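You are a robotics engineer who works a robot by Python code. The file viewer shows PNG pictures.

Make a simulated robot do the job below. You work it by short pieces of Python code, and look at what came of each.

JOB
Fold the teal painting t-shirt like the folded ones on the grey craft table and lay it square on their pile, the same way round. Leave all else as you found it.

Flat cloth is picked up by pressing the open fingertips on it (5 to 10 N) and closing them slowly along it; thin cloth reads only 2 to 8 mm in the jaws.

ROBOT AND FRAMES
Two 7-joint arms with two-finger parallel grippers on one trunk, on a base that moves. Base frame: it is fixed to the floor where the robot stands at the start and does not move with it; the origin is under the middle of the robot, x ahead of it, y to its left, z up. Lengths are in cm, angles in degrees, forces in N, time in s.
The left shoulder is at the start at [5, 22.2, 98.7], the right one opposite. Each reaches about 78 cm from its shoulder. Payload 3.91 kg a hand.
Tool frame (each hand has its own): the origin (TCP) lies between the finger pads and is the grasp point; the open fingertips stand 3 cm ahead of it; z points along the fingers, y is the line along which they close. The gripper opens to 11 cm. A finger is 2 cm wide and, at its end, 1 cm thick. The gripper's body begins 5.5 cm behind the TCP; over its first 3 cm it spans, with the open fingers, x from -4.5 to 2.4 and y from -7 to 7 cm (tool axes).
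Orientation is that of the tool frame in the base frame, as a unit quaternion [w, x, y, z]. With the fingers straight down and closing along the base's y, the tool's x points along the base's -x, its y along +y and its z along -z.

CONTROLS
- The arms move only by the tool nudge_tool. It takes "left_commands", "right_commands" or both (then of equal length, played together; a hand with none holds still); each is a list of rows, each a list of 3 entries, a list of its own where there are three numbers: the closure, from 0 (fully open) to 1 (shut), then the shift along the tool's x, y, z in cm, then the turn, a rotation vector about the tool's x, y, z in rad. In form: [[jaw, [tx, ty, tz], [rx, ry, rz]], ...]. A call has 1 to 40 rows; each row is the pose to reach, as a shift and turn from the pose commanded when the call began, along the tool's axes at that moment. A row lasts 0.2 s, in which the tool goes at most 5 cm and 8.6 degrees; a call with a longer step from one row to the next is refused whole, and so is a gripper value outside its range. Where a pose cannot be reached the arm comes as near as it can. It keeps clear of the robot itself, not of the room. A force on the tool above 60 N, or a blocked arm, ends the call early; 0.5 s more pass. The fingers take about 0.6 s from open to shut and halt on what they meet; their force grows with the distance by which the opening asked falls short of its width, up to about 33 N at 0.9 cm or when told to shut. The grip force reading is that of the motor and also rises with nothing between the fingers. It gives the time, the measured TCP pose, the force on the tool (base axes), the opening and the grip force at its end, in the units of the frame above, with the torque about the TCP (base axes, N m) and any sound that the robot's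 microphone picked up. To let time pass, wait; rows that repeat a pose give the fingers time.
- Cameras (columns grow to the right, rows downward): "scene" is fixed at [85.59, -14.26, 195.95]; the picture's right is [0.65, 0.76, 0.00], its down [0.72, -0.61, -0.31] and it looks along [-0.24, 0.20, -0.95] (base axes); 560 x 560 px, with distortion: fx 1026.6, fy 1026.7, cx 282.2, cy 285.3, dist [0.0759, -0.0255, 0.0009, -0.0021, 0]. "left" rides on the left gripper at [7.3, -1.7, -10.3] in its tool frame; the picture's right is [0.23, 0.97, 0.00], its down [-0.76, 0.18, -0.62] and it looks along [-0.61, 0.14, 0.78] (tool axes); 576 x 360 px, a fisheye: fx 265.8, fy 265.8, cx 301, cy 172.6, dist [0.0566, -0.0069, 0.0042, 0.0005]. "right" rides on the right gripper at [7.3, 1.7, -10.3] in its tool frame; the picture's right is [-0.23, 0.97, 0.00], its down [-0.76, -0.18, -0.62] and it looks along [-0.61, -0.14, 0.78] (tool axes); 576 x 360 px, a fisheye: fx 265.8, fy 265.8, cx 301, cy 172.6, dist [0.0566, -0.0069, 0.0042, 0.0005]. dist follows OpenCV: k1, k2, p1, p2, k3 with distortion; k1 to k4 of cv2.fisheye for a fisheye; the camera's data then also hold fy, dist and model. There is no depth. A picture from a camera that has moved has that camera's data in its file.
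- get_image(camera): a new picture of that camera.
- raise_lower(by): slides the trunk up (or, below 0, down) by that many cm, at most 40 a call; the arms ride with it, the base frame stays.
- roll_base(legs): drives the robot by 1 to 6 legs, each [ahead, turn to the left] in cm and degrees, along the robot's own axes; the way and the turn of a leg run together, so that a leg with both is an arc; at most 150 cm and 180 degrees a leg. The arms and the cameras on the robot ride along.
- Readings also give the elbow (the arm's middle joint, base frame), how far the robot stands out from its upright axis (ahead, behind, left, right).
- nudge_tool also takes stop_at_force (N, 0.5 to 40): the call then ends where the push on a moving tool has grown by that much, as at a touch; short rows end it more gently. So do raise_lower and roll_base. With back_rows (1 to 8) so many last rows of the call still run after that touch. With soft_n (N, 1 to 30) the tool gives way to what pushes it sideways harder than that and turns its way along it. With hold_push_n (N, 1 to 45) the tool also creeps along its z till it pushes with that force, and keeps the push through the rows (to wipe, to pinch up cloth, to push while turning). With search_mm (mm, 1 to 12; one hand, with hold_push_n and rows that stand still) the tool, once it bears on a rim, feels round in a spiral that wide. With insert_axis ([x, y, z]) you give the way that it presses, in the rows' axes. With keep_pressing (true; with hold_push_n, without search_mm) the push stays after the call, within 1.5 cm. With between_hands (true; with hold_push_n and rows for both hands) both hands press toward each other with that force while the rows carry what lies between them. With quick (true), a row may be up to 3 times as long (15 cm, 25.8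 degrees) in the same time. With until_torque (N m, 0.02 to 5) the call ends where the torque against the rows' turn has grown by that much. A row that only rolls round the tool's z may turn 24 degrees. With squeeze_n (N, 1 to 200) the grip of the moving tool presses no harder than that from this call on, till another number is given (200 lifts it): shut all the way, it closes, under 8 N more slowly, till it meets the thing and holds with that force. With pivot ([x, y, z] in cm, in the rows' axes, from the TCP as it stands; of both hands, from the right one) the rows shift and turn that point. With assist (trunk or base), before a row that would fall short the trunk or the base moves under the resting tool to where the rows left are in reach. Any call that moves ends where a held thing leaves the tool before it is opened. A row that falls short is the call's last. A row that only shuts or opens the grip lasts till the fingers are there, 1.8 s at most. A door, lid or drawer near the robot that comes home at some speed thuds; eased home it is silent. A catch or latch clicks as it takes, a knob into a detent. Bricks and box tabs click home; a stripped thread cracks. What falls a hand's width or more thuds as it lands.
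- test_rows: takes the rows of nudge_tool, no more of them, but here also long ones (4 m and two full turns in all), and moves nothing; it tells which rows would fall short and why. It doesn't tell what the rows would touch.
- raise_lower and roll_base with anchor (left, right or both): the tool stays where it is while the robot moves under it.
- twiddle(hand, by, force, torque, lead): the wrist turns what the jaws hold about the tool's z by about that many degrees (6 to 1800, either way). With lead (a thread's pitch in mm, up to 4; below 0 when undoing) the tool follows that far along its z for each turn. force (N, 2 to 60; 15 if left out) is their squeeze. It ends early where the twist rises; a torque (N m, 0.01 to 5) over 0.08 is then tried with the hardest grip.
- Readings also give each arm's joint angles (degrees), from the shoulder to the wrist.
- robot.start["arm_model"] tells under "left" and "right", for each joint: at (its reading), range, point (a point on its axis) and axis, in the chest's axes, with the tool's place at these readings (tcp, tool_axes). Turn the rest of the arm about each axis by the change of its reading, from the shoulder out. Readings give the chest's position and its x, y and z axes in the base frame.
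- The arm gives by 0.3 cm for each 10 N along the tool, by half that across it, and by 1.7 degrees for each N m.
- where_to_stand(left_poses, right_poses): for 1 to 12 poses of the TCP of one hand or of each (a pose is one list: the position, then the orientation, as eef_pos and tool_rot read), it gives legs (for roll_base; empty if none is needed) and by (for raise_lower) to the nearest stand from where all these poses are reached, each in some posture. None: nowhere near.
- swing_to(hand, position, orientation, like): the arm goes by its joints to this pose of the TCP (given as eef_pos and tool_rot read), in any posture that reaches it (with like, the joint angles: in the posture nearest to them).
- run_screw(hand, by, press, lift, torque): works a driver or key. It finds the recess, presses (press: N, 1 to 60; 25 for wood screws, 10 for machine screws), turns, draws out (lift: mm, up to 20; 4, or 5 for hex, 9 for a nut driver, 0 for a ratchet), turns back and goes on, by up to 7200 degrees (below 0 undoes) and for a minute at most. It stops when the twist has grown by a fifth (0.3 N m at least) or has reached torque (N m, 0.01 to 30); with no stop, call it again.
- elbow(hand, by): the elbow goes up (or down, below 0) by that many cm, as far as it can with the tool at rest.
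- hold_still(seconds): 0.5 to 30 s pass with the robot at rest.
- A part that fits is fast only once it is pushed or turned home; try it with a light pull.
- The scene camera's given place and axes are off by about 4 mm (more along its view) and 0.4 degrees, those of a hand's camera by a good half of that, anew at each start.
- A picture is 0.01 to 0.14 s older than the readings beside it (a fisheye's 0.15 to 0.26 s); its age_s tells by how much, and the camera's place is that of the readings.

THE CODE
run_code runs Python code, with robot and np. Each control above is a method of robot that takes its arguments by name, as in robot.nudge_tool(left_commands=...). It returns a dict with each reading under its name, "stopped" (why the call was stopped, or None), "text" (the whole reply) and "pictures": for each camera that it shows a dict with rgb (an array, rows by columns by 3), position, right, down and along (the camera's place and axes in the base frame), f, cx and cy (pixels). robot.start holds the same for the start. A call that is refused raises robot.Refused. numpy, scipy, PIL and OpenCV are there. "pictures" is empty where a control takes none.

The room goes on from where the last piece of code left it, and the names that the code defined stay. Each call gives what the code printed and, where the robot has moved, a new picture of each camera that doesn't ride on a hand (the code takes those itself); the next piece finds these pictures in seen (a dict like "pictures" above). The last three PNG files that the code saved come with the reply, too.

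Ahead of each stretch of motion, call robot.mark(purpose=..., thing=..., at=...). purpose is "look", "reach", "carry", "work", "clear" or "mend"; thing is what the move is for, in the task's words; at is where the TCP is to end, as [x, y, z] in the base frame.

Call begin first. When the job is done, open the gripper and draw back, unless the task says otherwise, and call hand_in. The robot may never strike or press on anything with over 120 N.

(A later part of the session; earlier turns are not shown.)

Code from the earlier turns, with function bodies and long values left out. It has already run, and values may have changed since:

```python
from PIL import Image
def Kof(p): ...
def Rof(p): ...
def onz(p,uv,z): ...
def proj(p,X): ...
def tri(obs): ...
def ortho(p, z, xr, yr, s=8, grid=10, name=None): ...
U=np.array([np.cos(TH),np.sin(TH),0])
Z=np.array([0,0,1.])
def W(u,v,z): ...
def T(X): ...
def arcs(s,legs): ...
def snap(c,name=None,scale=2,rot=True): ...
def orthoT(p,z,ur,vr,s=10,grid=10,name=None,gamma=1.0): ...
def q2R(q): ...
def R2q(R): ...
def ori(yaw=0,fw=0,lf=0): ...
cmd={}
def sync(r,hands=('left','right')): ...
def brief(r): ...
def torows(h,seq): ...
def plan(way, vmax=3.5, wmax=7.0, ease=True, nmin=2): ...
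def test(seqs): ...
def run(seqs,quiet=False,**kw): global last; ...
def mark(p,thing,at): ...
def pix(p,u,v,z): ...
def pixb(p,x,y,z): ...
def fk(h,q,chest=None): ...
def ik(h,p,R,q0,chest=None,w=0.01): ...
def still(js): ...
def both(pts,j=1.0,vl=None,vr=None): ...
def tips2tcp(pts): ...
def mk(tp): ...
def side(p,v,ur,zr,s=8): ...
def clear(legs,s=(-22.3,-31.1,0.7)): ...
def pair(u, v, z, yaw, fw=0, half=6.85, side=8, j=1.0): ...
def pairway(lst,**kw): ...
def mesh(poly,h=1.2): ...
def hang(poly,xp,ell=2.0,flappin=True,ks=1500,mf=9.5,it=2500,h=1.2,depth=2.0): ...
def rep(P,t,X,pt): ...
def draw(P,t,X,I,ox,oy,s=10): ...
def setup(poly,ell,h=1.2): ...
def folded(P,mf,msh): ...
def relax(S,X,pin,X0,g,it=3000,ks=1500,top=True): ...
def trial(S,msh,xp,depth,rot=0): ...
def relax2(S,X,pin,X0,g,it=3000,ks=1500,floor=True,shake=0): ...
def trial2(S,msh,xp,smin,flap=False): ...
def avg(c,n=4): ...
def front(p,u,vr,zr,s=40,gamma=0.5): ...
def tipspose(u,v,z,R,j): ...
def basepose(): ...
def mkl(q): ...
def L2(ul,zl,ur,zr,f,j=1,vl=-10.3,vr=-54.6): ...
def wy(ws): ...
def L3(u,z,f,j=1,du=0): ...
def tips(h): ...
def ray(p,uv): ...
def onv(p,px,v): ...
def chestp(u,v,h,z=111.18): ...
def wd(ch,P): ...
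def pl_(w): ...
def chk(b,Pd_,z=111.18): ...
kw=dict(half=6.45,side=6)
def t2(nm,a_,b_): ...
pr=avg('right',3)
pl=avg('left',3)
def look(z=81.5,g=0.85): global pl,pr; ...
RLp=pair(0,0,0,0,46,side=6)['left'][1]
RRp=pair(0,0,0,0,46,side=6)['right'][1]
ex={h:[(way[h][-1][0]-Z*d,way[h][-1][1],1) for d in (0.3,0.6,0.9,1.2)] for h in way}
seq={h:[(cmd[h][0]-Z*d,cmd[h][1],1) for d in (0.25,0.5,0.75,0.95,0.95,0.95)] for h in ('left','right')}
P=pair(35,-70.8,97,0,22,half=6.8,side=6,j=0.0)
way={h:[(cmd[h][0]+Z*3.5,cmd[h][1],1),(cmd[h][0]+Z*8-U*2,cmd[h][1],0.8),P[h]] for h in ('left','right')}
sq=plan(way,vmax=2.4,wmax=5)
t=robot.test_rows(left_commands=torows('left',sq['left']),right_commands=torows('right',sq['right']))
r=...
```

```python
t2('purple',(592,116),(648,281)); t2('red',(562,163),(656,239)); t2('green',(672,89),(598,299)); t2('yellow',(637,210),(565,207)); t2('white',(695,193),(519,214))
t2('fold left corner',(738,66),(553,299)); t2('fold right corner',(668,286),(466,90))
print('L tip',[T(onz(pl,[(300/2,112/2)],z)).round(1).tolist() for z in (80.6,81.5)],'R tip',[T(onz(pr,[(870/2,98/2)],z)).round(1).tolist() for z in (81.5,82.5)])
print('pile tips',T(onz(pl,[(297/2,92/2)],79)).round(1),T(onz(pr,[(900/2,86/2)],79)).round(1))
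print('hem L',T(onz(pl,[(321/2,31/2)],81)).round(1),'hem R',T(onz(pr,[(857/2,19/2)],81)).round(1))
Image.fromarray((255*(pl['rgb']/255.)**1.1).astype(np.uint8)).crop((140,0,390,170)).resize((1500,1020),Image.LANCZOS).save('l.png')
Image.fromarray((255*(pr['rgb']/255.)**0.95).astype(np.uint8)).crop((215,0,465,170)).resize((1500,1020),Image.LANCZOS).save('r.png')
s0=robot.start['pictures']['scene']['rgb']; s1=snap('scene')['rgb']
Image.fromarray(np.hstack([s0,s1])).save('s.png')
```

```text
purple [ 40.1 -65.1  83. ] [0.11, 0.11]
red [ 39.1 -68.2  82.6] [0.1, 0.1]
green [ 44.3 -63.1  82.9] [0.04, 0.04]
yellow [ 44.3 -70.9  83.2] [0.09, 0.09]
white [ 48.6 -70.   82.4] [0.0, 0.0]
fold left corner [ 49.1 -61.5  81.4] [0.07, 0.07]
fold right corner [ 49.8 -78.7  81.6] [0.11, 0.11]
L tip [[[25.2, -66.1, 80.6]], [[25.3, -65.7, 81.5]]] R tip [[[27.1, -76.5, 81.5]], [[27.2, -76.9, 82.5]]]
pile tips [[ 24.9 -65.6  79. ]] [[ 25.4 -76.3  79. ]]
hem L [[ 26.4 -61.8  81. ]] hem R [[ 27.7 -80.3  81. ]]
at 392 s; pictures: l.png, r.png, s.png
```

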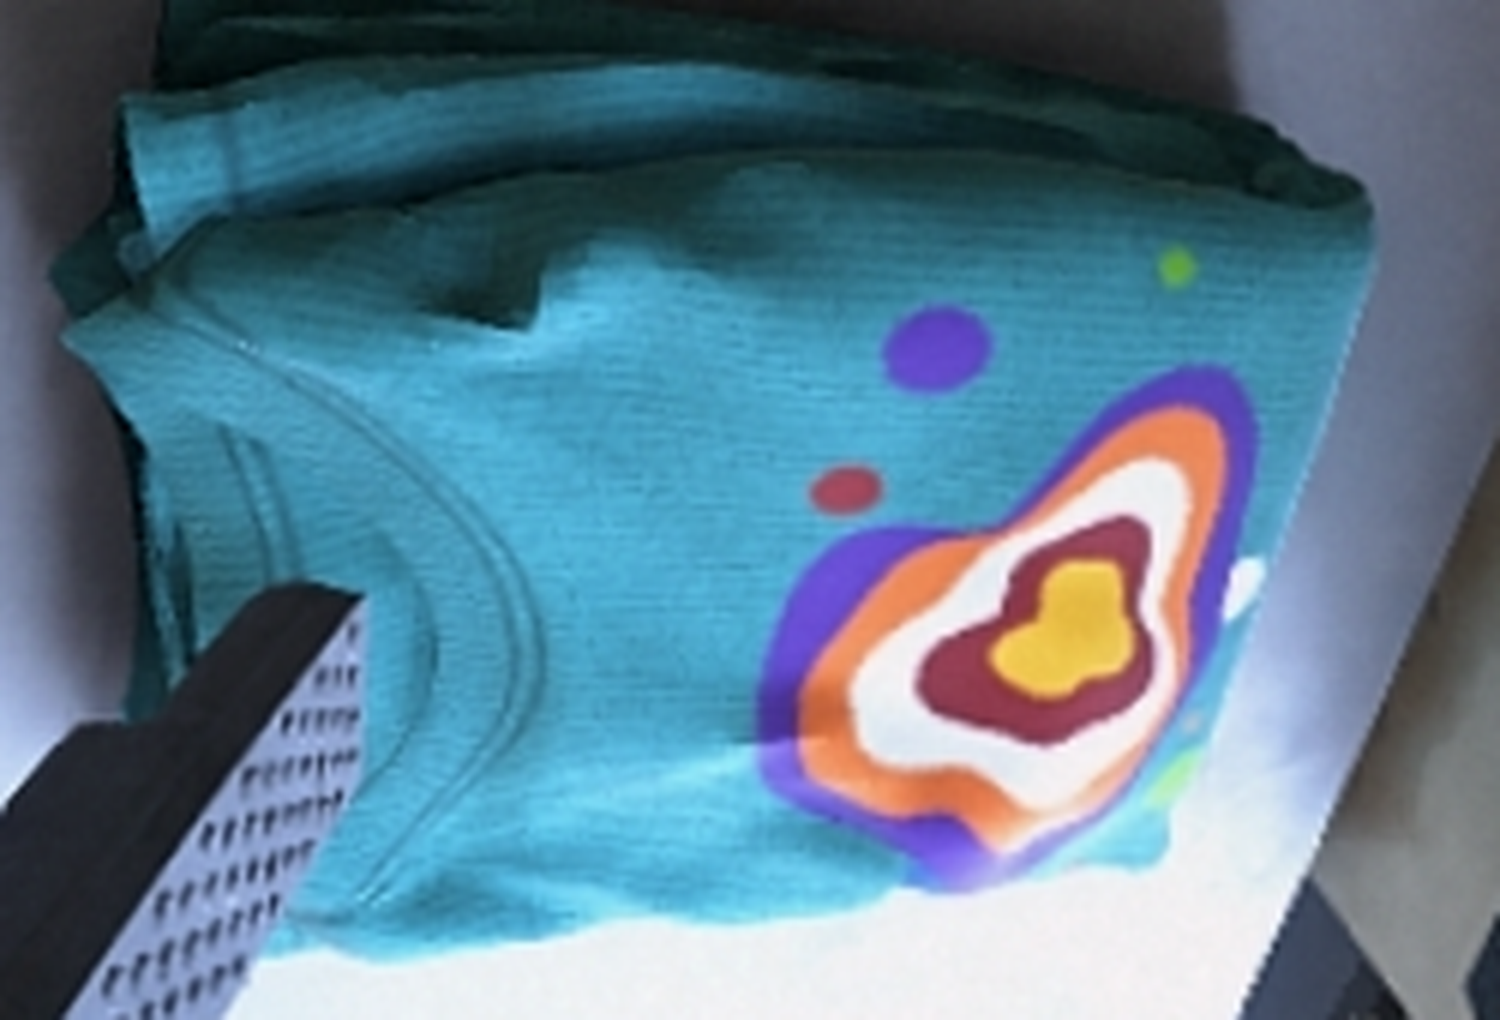

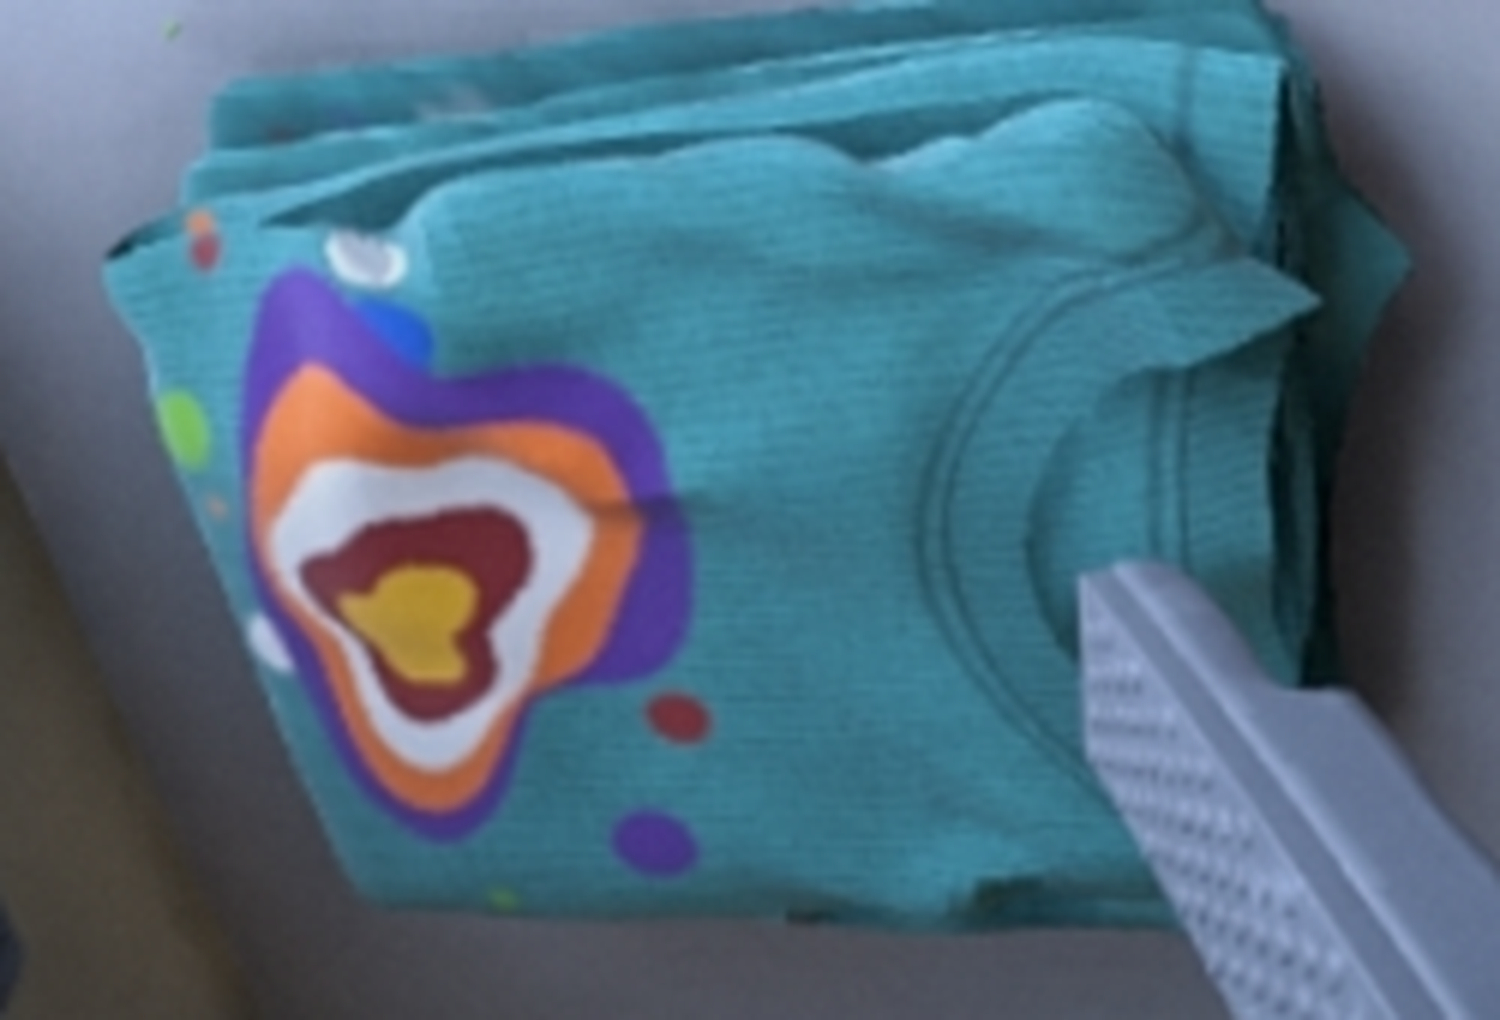

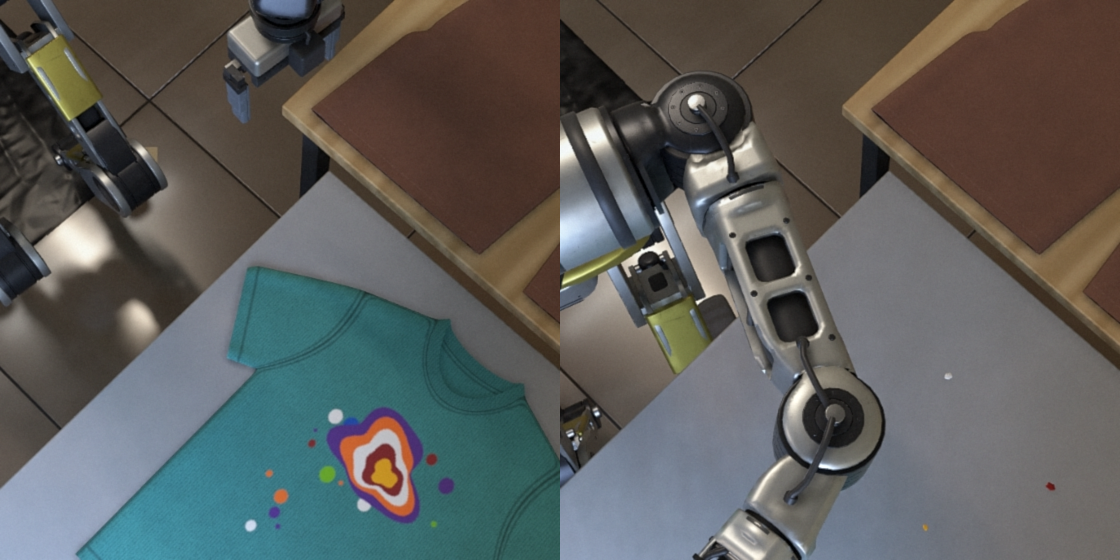

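```python
X,e=tri([(pl,(229,54)),(pr,(377.5,147.5))]); print('shoulder bump',T(X).round(1),e)
P=pair(19,-70,101,0,30,half=8,side=6,j=0.0)
mark('clear','folded teal t-shirt',P['left'][0])
sq=plan({h:[P[h]] for h in P},vmax=3,wmax=5)
t=robot.test_rows(left_commands=torows('left',sq['left']),right_commands=torows('right',sq['right'])); print(t['text'][:900])
if 'every row' in t['text']:
    r=run(sq); look(82)
```

```text
shoulder bump [ 33.1 -64.9  83.4] [0.17, 0.17]
every row is in reach
t 394.3 stopped None
left uvz [ 17.63 -61.68 103.37] F [0.7, 3.9, -1.0] w 11.0 g 0.1 q [105.3, -1.8, -86.8, 98.9, 76.4, -99.6, 26.4] elb [ 21. -34. 119.]
right uvz [ 17.55 -78.27 103.4 ] F [2.1, 3.0, -2.1] w 11.0 g 0.1 q [84.7, 67.3, -66.0, 118.1, 87.3, -79.0, -60.2] elb [-16. -93. 111.]
  > left joints allow a turn about the tool's z of: [200.0, -150.0]
  > right joints allow a turn about the tool's z of: [230.0, -110.0]
at 394 s; pictures: scene, l.png, r.png, o.png
```

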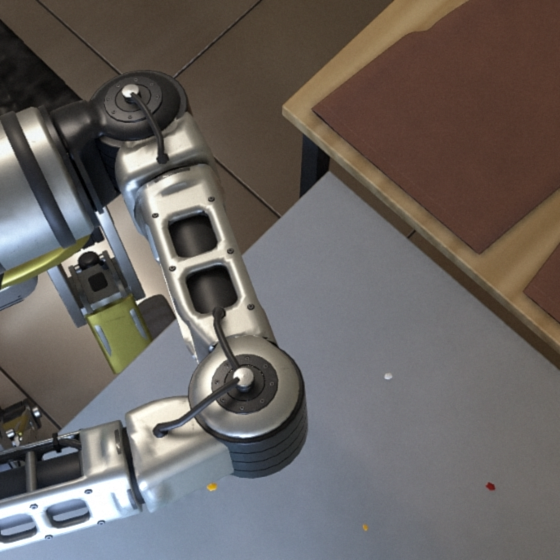

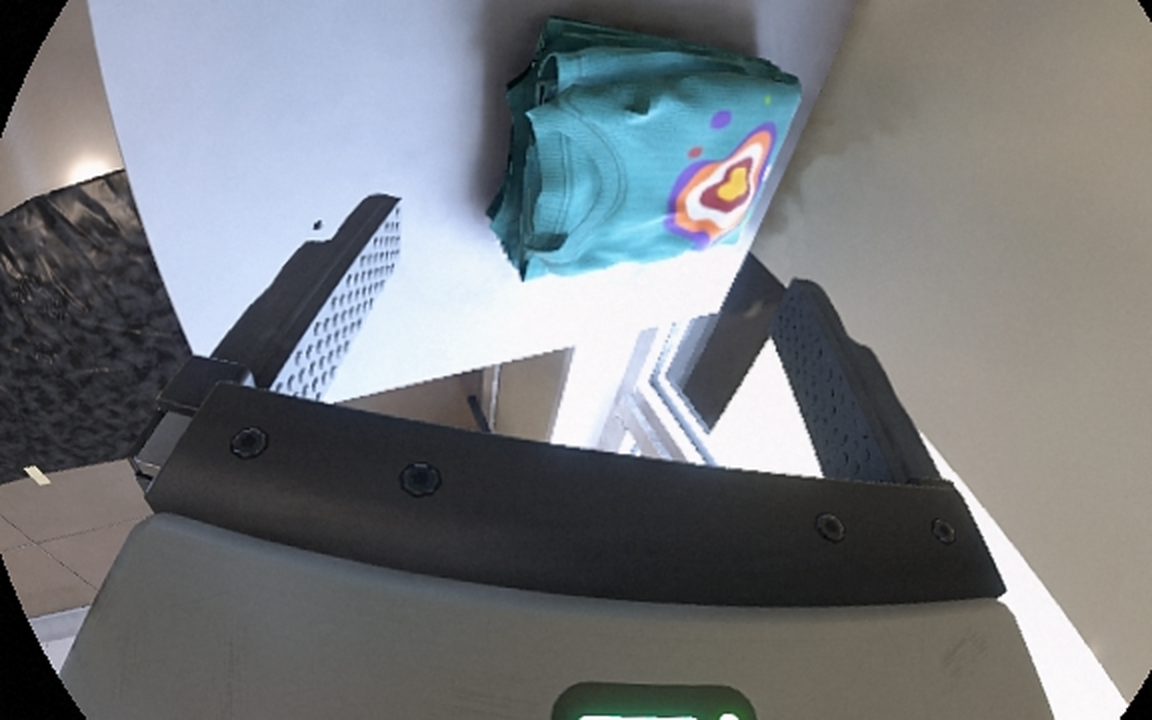

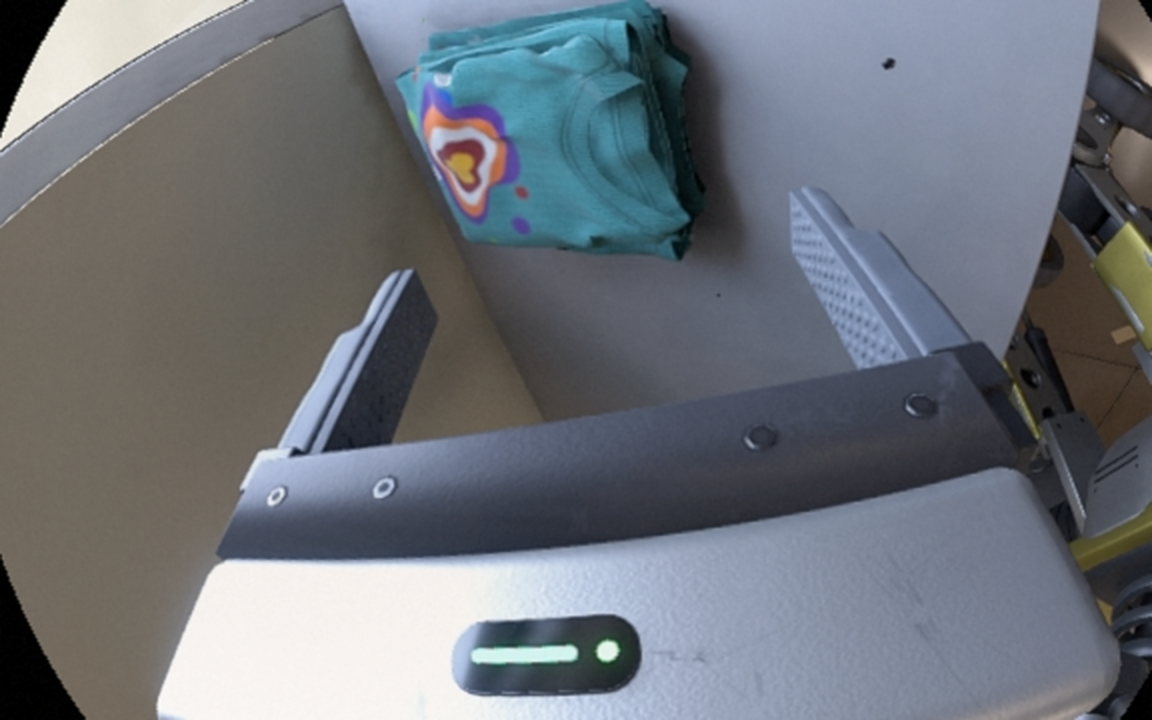

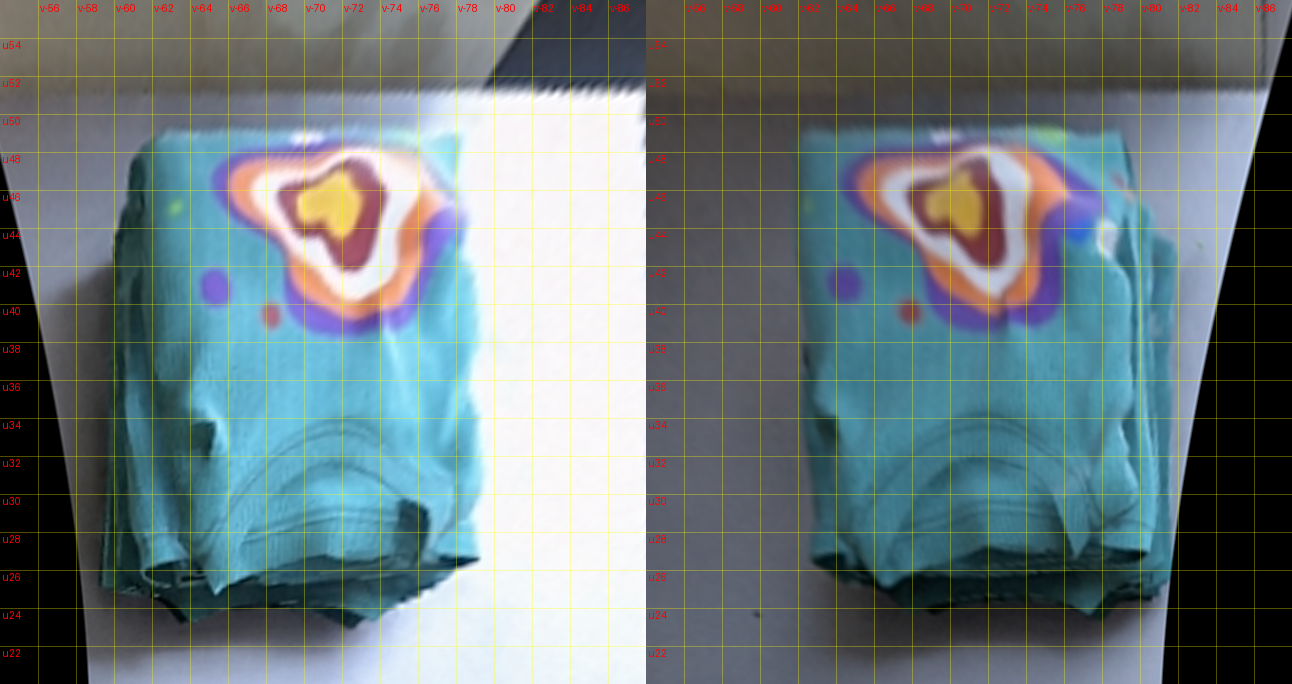

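Request:
hand_in()

```text
Handed in.
```

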